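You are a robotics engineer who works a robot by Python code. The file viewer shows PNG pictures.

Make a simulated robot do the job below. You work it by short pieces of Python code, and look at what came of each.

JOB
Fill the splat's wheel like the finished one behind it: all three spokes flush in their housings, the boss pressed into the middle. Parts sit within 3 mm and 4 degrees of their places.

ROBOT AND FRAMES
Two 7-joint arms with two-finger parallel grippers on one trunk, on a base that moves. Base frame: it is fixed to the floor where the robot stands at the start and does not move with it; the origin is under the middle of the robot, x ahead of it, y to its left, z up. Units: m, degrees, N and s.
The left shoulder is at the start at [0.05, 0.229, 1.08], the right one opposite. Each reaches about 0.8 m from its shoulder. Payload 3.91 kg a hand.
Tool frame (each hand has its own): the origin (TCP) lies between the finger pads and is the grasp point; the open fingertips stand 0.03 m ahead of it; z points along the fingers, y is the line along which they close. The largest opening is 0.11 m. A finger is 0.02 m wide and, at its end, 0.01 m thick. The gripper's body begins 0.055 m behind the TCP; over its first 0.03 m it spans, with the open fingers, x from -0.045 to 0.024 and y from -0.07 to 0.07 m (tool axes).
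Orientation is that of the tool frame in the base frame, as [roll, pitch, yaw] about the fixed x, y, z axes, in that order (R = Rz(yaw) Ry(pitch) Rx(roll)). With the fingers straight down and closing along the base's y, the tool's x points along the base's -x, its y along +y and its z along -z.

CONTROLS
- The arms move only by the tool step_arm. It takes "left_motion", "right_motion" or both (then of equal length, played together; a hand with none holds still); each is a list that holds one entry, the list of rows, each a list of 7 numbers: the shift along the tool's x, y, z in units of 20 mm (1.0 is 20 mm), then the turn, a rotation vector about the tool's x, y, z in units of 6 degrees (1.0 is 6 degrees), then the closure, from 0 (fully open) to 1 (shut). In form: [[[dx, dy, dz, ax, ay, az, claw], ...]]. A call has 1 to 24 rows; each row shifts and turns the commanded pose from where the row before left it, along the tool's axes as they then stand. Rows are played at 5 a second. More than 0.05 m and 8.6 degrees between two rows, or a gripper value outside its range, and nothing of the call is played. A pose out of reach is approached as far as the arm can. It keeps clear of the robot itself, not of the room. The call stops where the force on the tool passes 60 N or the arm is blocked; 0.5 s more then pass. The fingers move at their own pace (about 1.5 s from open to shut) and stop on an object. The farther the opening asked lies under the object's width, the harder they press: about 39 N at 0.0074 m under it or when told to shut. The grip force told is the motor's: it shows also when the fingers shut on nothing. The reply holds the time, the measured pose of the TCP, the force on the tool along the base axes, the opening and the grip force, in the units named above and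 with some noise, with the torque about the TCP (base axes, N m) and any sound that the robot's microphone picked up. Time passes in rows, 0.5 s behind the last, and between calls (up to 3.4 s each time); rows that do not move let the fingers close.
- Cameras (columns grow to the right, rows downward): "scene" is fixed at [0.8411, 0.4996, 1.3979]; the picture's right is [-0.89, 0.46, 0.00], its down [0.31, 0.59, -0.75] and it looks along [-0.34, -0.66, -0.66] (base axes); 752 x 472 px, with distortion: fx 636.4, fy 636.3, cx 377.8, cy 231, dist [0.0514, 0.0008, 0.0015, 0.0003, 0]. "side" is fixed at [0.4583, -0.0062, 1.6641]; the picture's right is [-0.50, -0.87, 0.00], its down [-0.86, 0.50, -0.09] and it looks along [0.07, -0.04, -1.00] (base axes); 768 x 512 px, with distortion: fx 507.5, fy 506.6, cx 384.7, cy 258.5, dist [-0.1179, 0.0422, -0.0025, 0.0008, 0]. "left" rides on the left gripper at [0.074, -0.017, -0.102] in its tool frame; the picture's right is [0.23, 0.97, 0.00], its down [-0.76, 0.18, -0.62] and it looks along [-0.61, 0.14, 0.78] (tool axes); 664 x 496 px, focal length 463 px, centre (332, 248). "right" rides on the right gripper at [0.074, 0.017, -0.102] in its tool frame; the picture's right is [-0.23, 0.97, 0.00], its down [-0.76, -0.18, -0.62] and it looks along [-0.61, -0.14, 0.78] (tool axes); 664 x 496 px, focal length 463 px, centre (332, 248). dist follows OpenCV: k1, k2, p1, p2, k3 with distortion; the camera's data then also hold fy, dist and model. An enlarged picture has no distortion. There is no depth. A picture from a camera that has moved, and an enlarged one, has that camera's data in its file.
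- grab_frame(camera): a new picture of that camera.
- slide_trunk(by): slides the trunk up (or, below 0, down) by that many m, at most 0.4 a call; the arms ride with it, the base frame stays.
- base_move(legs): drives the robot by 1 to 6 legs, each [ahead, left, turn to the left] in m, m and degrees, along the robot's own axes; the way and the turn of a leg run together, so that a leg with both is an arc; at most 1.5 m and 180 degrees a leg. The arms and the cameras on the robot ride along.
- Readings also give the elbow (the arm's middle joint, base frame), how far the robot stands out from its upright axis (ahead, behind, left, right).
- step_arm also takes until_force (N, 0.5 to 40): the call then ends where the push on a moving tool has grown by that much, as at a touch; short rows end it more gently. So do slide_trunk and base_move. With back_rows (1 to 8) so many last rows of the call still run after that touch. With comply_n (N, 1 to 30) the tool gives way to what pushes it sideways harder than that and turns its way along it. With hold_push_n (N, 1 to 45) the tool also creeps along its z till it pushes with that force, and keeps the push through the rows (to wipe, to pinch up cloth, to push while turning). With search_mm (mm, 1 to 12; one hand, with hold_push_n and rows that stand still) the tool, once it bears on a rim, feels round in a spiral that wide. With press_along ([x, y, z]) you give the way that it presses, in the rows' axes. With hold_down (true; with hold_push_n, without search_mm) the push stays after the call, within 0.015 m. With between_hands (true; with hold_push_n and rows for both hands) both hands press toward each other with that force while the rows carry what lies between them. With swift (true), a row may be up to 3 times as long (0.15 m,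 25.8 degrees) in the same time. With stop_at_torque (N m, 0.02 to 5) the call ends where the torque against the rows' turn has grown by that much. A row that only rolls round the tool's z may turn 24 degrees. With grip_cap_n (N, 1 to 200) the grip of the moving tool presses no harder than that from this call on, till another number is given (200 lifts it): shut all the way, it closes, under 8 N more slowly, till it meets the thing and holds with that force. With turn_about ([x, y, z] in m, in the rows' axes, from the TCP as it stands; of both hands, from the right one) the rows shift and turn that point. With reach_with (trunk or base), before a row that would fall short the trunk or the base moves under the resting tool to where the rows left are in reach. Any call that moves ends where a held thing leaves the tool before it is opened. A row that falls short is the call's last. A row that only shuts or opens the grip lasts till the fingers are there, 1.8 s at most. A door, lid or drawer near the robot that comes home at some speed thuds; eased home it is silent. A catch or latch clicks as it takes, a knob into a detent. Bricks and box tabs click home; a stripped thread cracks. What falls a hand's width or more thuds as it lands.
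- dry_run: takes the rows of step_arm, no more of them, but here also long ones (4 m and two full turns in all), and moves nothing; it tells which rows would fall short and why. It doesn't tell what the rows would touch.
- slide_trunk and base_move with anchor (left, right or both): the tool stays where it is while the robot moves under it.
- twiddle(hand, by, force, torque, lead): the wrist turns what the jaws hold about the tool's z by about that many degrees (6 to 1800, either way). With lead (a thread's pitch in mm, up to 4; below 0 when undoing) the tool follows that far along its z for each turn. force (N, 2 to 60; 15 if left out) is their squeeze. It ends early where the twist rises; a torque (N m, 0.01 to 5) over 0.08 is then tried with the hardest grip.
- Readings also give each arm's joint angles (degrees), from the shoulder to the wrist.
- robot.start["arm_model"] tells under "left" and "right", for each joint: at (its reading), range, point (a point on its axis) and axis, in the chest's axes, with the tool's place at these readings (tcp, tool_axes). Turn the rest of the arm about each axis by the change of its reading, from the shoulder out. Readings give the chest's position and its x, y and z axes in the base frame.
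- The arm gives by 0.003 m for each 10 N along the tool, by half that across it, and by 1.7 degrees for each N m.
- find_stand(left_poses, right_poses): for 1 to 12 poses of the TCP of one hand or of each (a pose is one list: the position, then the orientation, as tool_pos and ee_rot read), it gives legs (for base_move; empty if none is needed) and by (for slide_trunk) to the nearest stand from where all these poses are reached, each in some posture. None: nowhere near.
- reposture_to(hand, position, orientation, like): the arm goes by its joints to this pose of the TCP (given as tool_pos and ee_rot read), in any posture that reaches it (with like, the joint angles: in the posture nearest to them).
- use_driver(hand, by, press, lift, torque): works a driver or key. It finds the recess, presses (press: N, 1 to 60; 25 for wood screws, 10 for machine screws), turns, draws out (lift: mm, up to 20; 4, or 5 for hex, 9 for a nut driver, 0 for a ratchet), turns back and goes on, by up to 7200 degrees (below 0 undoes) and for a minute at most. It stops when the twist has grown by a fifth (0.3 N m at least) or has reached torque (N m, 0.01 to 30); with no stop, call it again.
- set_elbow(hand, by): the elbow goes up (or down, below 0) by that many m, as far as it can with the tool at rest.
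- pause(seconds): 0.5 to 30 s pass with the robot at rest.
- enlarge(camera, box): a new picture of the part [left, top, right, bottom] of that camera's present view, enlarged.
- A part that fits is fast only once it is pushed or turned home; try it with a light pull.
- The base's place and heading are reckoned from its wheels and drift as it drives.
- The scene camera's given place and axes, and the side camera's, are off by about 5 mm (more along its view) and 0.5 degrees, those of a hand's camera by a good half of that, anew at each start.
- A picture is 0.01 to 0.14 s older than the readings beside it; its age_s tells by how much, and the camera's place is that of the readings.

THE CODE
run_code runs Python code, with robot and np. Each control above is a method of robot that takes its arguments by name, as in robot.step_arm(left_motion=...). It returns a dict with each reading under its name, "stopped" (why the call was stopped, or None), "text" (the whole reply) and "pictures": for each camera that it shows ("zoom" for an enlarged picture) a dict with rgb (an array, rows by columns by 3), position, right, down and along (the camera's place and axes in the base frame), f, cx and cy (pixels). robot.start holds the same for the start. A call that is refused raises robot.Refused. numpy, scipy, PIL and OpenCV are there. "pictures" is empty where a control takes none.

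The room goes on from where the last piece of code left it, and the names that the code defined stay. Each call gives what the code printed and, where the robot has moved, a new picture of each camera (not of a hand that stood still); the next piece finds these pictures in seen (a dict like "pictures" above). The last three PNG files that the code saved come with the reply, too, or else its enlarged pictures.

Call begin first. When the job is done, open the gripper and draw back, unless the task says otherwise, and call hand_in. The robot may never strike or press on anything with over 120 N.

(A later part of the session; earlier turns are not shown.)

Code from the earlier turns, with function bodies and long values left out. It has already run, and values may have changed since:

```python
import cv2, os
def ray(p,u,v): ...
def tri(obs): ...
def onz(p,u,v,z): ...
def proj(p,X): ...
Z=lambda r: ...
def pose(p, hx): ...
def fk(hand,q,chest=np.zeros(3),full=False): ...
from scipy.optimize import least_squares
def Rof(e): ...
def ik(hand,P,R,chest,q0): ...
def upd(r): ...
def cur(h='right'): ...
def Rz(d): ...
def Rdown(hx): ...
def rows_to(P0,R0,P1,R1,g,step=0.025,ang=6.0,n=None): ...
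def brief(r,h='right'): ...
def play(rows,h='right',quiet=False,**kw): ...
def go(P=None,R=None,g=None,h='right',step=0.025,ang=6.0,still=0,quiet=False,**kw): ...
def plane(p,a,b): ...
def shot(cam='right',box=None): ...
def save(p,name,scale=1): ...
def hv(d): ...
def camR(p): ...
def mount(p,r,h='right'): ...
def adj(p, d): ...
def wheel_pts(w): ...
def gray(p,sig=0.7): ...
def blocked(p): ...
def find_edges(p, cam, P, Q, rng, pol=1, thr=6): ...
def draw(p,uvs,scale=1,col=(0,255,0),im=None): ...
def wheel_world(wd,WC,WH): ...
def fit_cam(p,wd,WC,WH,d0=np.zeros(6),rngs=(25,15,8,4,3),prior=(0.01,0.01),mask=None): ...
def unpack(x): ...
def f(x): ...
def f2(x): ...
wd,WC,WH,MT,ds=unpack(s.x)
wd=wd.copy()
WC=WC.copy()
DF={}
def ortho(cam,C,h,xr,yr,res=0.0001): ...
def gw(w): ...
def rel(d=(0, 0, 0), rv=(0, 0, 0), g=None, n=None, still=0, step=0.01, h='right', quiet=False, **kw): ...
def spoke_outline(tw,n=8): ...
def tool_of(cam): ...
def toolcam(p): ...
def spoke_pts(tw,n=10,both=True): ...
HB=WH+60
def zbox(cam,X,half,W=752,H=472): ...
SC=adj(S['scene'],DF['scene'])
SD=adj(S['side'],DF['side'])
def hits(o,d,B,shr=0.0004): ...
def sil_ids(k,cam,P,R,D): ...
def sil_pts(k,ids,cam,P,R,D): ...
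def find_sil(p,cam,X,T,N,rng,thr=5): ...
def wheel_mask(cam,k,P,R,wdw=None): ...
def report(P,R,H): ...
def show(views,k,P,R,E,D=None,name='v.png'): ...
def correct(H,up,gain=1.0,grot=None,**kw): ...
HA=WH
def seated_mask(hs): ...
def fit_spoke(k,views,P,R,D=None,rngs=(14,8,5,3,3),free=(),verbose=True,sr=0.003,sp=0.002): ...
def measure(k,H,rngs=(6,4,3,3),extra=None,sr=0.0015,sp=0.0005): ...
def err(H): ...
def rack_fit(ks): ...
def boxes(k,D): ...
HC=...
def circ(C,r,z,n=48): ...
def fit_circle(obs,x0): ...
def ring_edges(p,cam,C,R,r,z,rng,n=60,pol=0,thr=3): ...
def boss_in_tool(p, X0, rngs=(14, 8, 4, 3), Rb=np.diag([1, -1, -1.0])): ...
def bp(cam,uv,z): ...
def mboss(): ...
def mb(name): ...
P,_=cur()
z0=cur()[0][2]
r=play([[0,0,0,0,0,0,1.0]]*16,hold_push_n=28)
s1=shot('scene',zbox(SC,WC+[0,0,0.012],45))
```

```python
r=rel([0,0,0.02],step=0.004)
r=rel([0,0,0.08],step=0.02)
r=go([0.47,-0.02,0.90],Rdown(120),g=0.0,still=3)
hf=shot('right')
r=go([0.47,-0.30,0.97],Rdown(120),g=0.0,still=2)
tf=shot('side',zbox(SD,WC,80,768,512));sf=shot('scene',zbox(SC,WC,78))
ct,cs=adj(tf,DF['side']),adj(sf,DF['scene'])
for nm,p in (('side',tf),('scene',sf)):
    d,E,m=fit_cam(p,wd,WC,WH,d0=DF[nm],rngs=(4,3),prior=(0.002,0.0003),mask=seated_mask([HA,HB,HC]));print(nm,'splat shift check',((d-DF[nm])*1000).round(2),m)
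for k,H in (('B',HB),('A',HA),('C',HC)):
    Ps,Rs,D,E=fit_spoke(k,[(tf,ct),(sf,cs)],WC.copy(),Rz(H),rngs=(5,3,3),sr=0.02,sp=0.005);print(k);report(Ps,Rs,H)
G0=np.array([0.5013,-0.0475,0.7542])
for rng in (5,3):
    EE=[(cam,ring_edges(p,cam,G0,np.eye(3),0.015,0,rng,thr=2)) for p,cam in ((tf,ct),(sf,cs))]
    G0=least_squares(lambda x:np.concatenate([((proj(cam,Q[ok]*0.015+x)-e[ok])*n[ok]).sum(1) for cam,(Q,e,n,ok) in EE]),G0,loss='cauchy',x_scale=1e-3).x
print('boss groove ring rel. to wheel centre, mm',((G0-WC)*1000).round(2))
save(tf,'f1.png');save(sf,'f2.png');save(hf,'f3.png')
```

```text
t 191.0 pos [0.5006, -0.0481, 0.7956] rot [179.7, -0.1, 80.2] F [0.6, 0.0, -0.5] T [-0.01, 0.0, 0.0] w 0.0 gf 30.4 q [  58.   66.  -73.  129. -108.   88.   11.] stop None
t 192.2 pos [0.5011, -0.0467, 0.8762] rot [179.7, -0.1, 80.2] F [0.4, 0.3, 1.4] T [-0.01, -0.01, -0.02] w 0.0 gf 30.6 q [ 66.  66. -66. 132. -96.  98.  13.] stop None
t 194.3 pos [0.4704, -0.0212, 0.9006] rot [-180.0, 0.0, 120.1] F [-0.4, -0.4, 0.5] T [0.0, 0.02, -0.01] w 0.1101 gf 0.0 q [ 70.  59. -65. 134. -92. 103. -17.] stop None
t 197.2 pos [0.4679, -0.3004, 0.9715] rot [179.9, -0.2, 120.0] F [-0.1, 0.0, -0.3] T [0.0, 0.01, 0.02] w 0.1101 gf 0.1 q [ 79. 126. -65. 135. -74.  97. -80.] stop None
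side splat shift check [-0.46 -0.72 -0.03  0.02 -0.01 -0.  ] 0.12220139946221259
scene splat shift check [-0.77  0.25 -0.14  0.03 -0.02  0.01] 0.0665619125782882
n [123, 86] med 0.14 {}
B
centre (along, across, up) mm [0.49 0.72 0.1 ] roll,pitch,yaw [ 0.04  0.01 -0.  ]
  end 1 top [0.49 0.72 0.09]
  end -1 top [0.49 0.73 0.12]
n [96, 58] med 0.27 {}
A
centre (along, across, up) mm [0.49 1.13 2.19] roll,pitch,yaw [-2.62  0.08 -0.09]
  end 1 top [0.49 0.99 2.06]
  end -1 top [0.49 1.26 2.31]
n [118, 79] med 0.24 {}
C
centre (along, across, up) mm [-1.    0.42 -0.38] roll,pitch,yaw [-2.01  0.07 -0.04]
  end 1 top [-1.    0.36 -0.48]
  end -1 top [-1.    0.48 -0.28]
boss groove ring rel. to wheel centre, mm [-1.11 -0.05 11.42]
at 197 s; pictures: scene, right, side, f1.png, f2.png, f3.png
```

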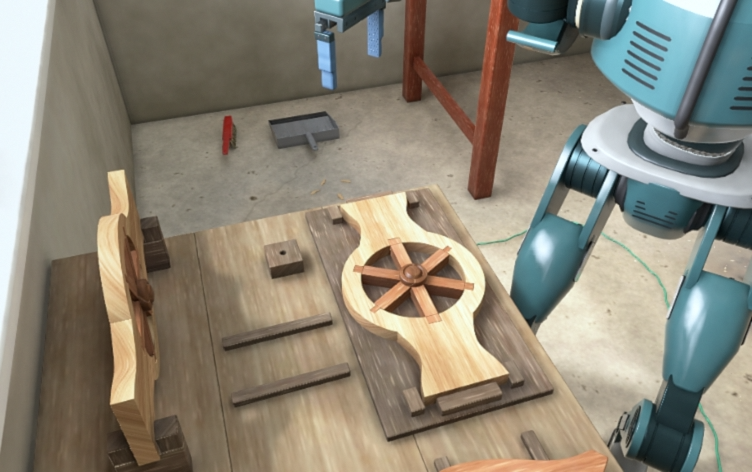

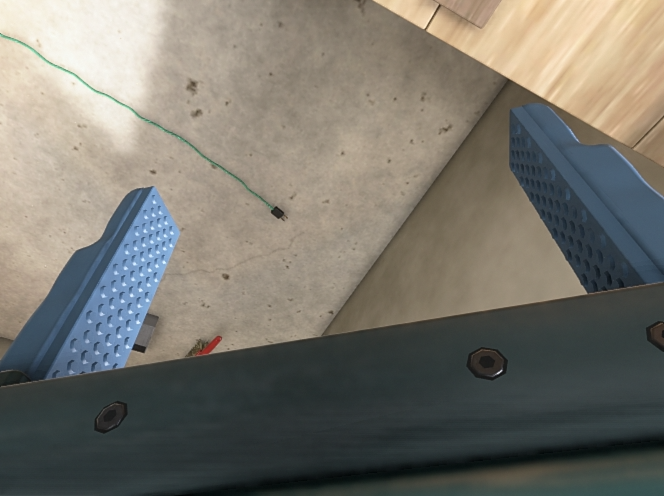

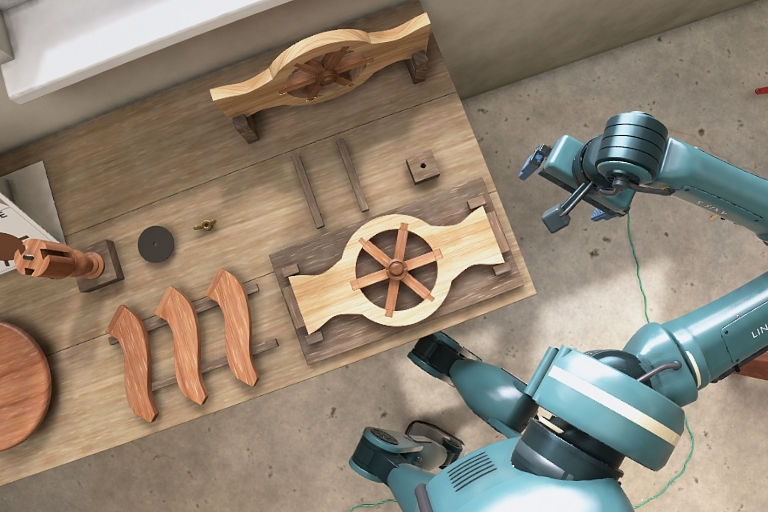

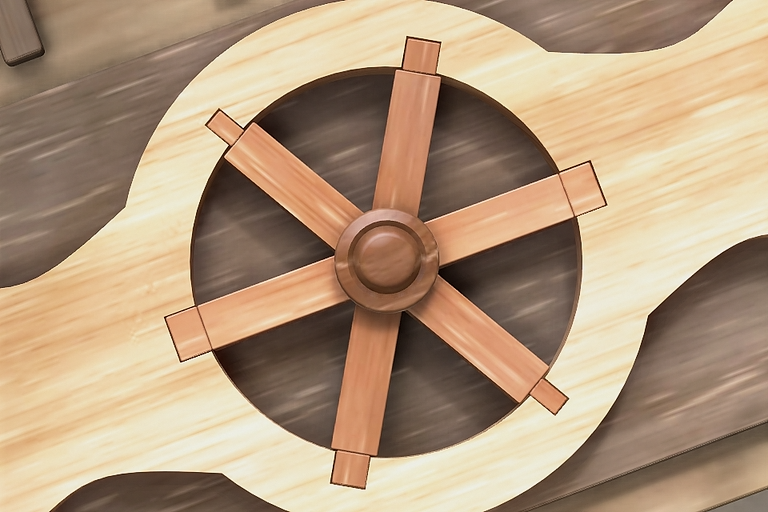

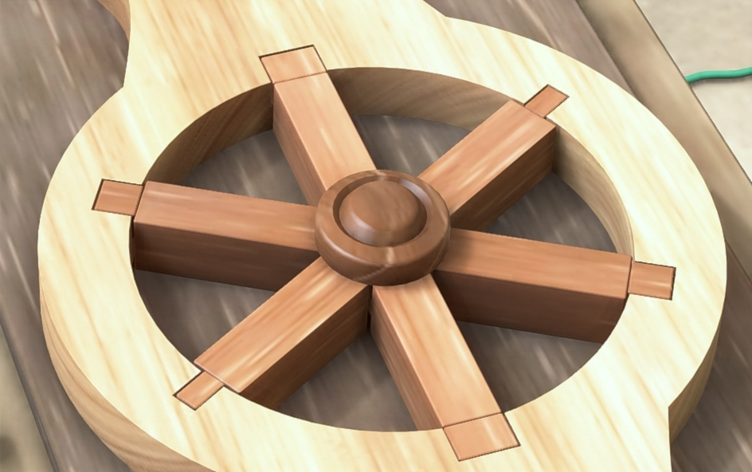

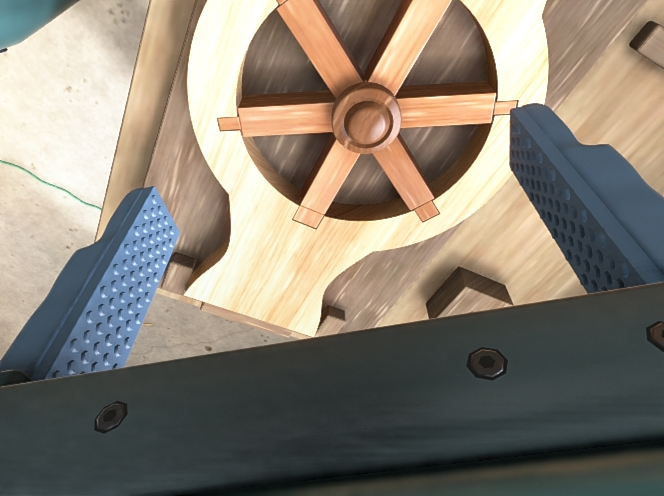

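```python
DF2={}
for nm,p in (('side',tf),('scene',sf)):
    DF2[nm],E,m=fit_cam(p,wd,WC,WH,d0=DF[nm],rngs=(4,3),prior=(0.002,0.0003),mask=seated_mask([HA,HB,HC]))
ct,cs=adj(tf,DF2['side']),adj(sf,DF2['scene'])
for k,H in (('B',HB),('A',HA),('C',HC)):
    Ps,Rs,D,E=fit_spoke(k,[(tf,ct),(sf,cs)],WC.copy(),Rz(H),rngs=(3,2,2),sr=0.01,sp=0.003);print(k);report(Ps,Rs,H)
ims=[]
for h in (HA,HA+180,HB,HB+180,HC,HC+180):
    X=WC+hv(h)*0.078;p=shot('scene',zbox(SC,X,22));cam=adj(p,DF2['scene'])
    ims.append(cv2.resize(p['rgb'],(500,314),interpolation=cv2.INTER_AREA))
save(np.vstack([np.hstack(ims[0::2]),np.hstack(ims[1::2])]),'ends.png')
for rng in (5,3):
    EE=[(cam,ring_edges(p,cam,G0,np.eye(3),0.015,0,rng,thr=2)) for p,cam in ((tf,ct),(sf,cs))]
    G0=least_squares(lambda x:np.concatenate([((proj(cam,Q[ok]*0.015+x)-e[ok])*n[ok]).sum(1) for cam,(Q,e,n,ok) in EE]),G0,loss='cauchy',x_scale=1e-3).x
print('boss ring',((G0-WC)*1000).round(2))
```

```text
n [104, 88] med 0.17 {}
B
centre (along, across, up) mm [0.24 0.2  0.13] roll,pitch,yaw [ 0.07  0.01 -0.01]
  end 1 top [0.24 0.19 0.12]
  end -1 top [0.24 0.21 0.14]
n [95, 55] med 0.27 {}
A
centre (along, across, up) mm [0.67 0.2  1.24] roll,pitch,yaw [-1.21  0.15 -0.02]
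  end 1 top [0.67 0.17 1.01]
  end -1 top [0.67 0.24 1.47]
n [118, 76] med 0.27 {}
C
centre (along, across, up) mm [-0.13  0.12 -0.19] roll,pitch,yaw [-1.65  0.07 -0.04]
  end 1 top [-0.13  0.05 -0.3 ]
  end -1 top [-0.13  0.19 -0.09]
boss ring [-0.24 -0.03 11.5 ]
at 197 s; pictures: ends.png
```

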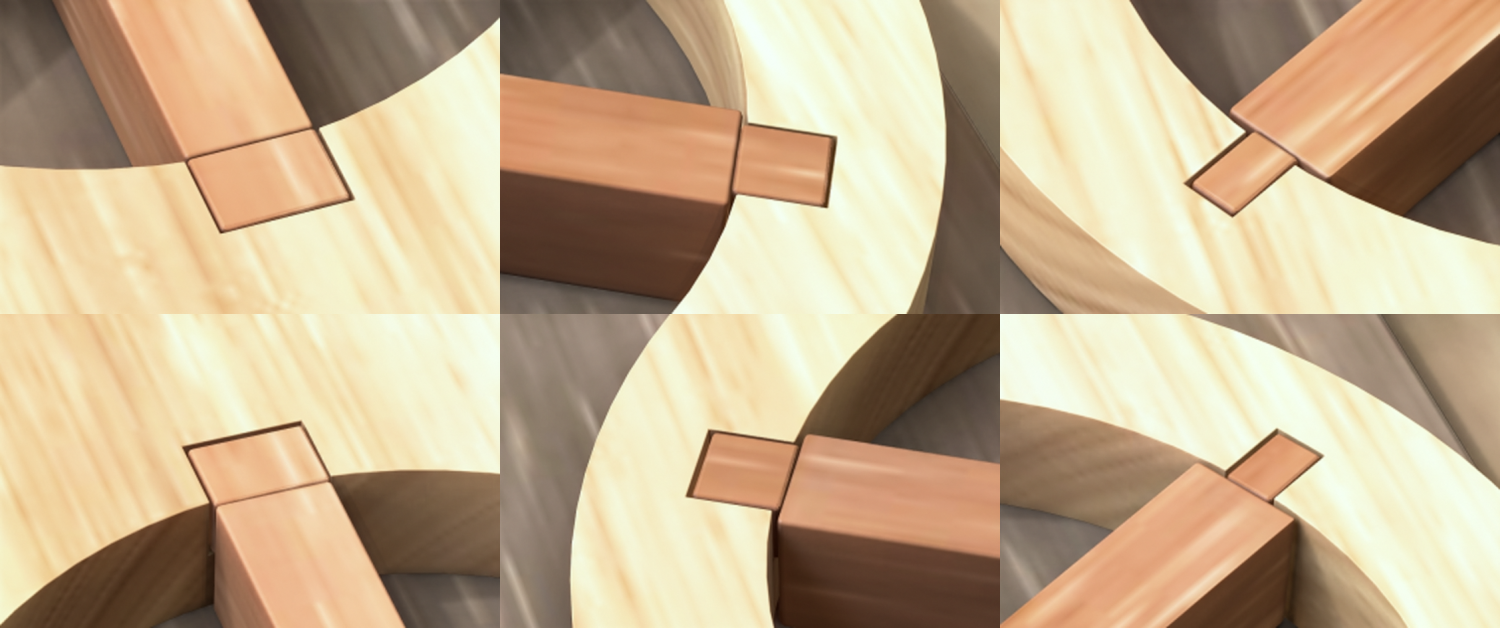

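Request:
hand_in()

```text
Handed in.
```

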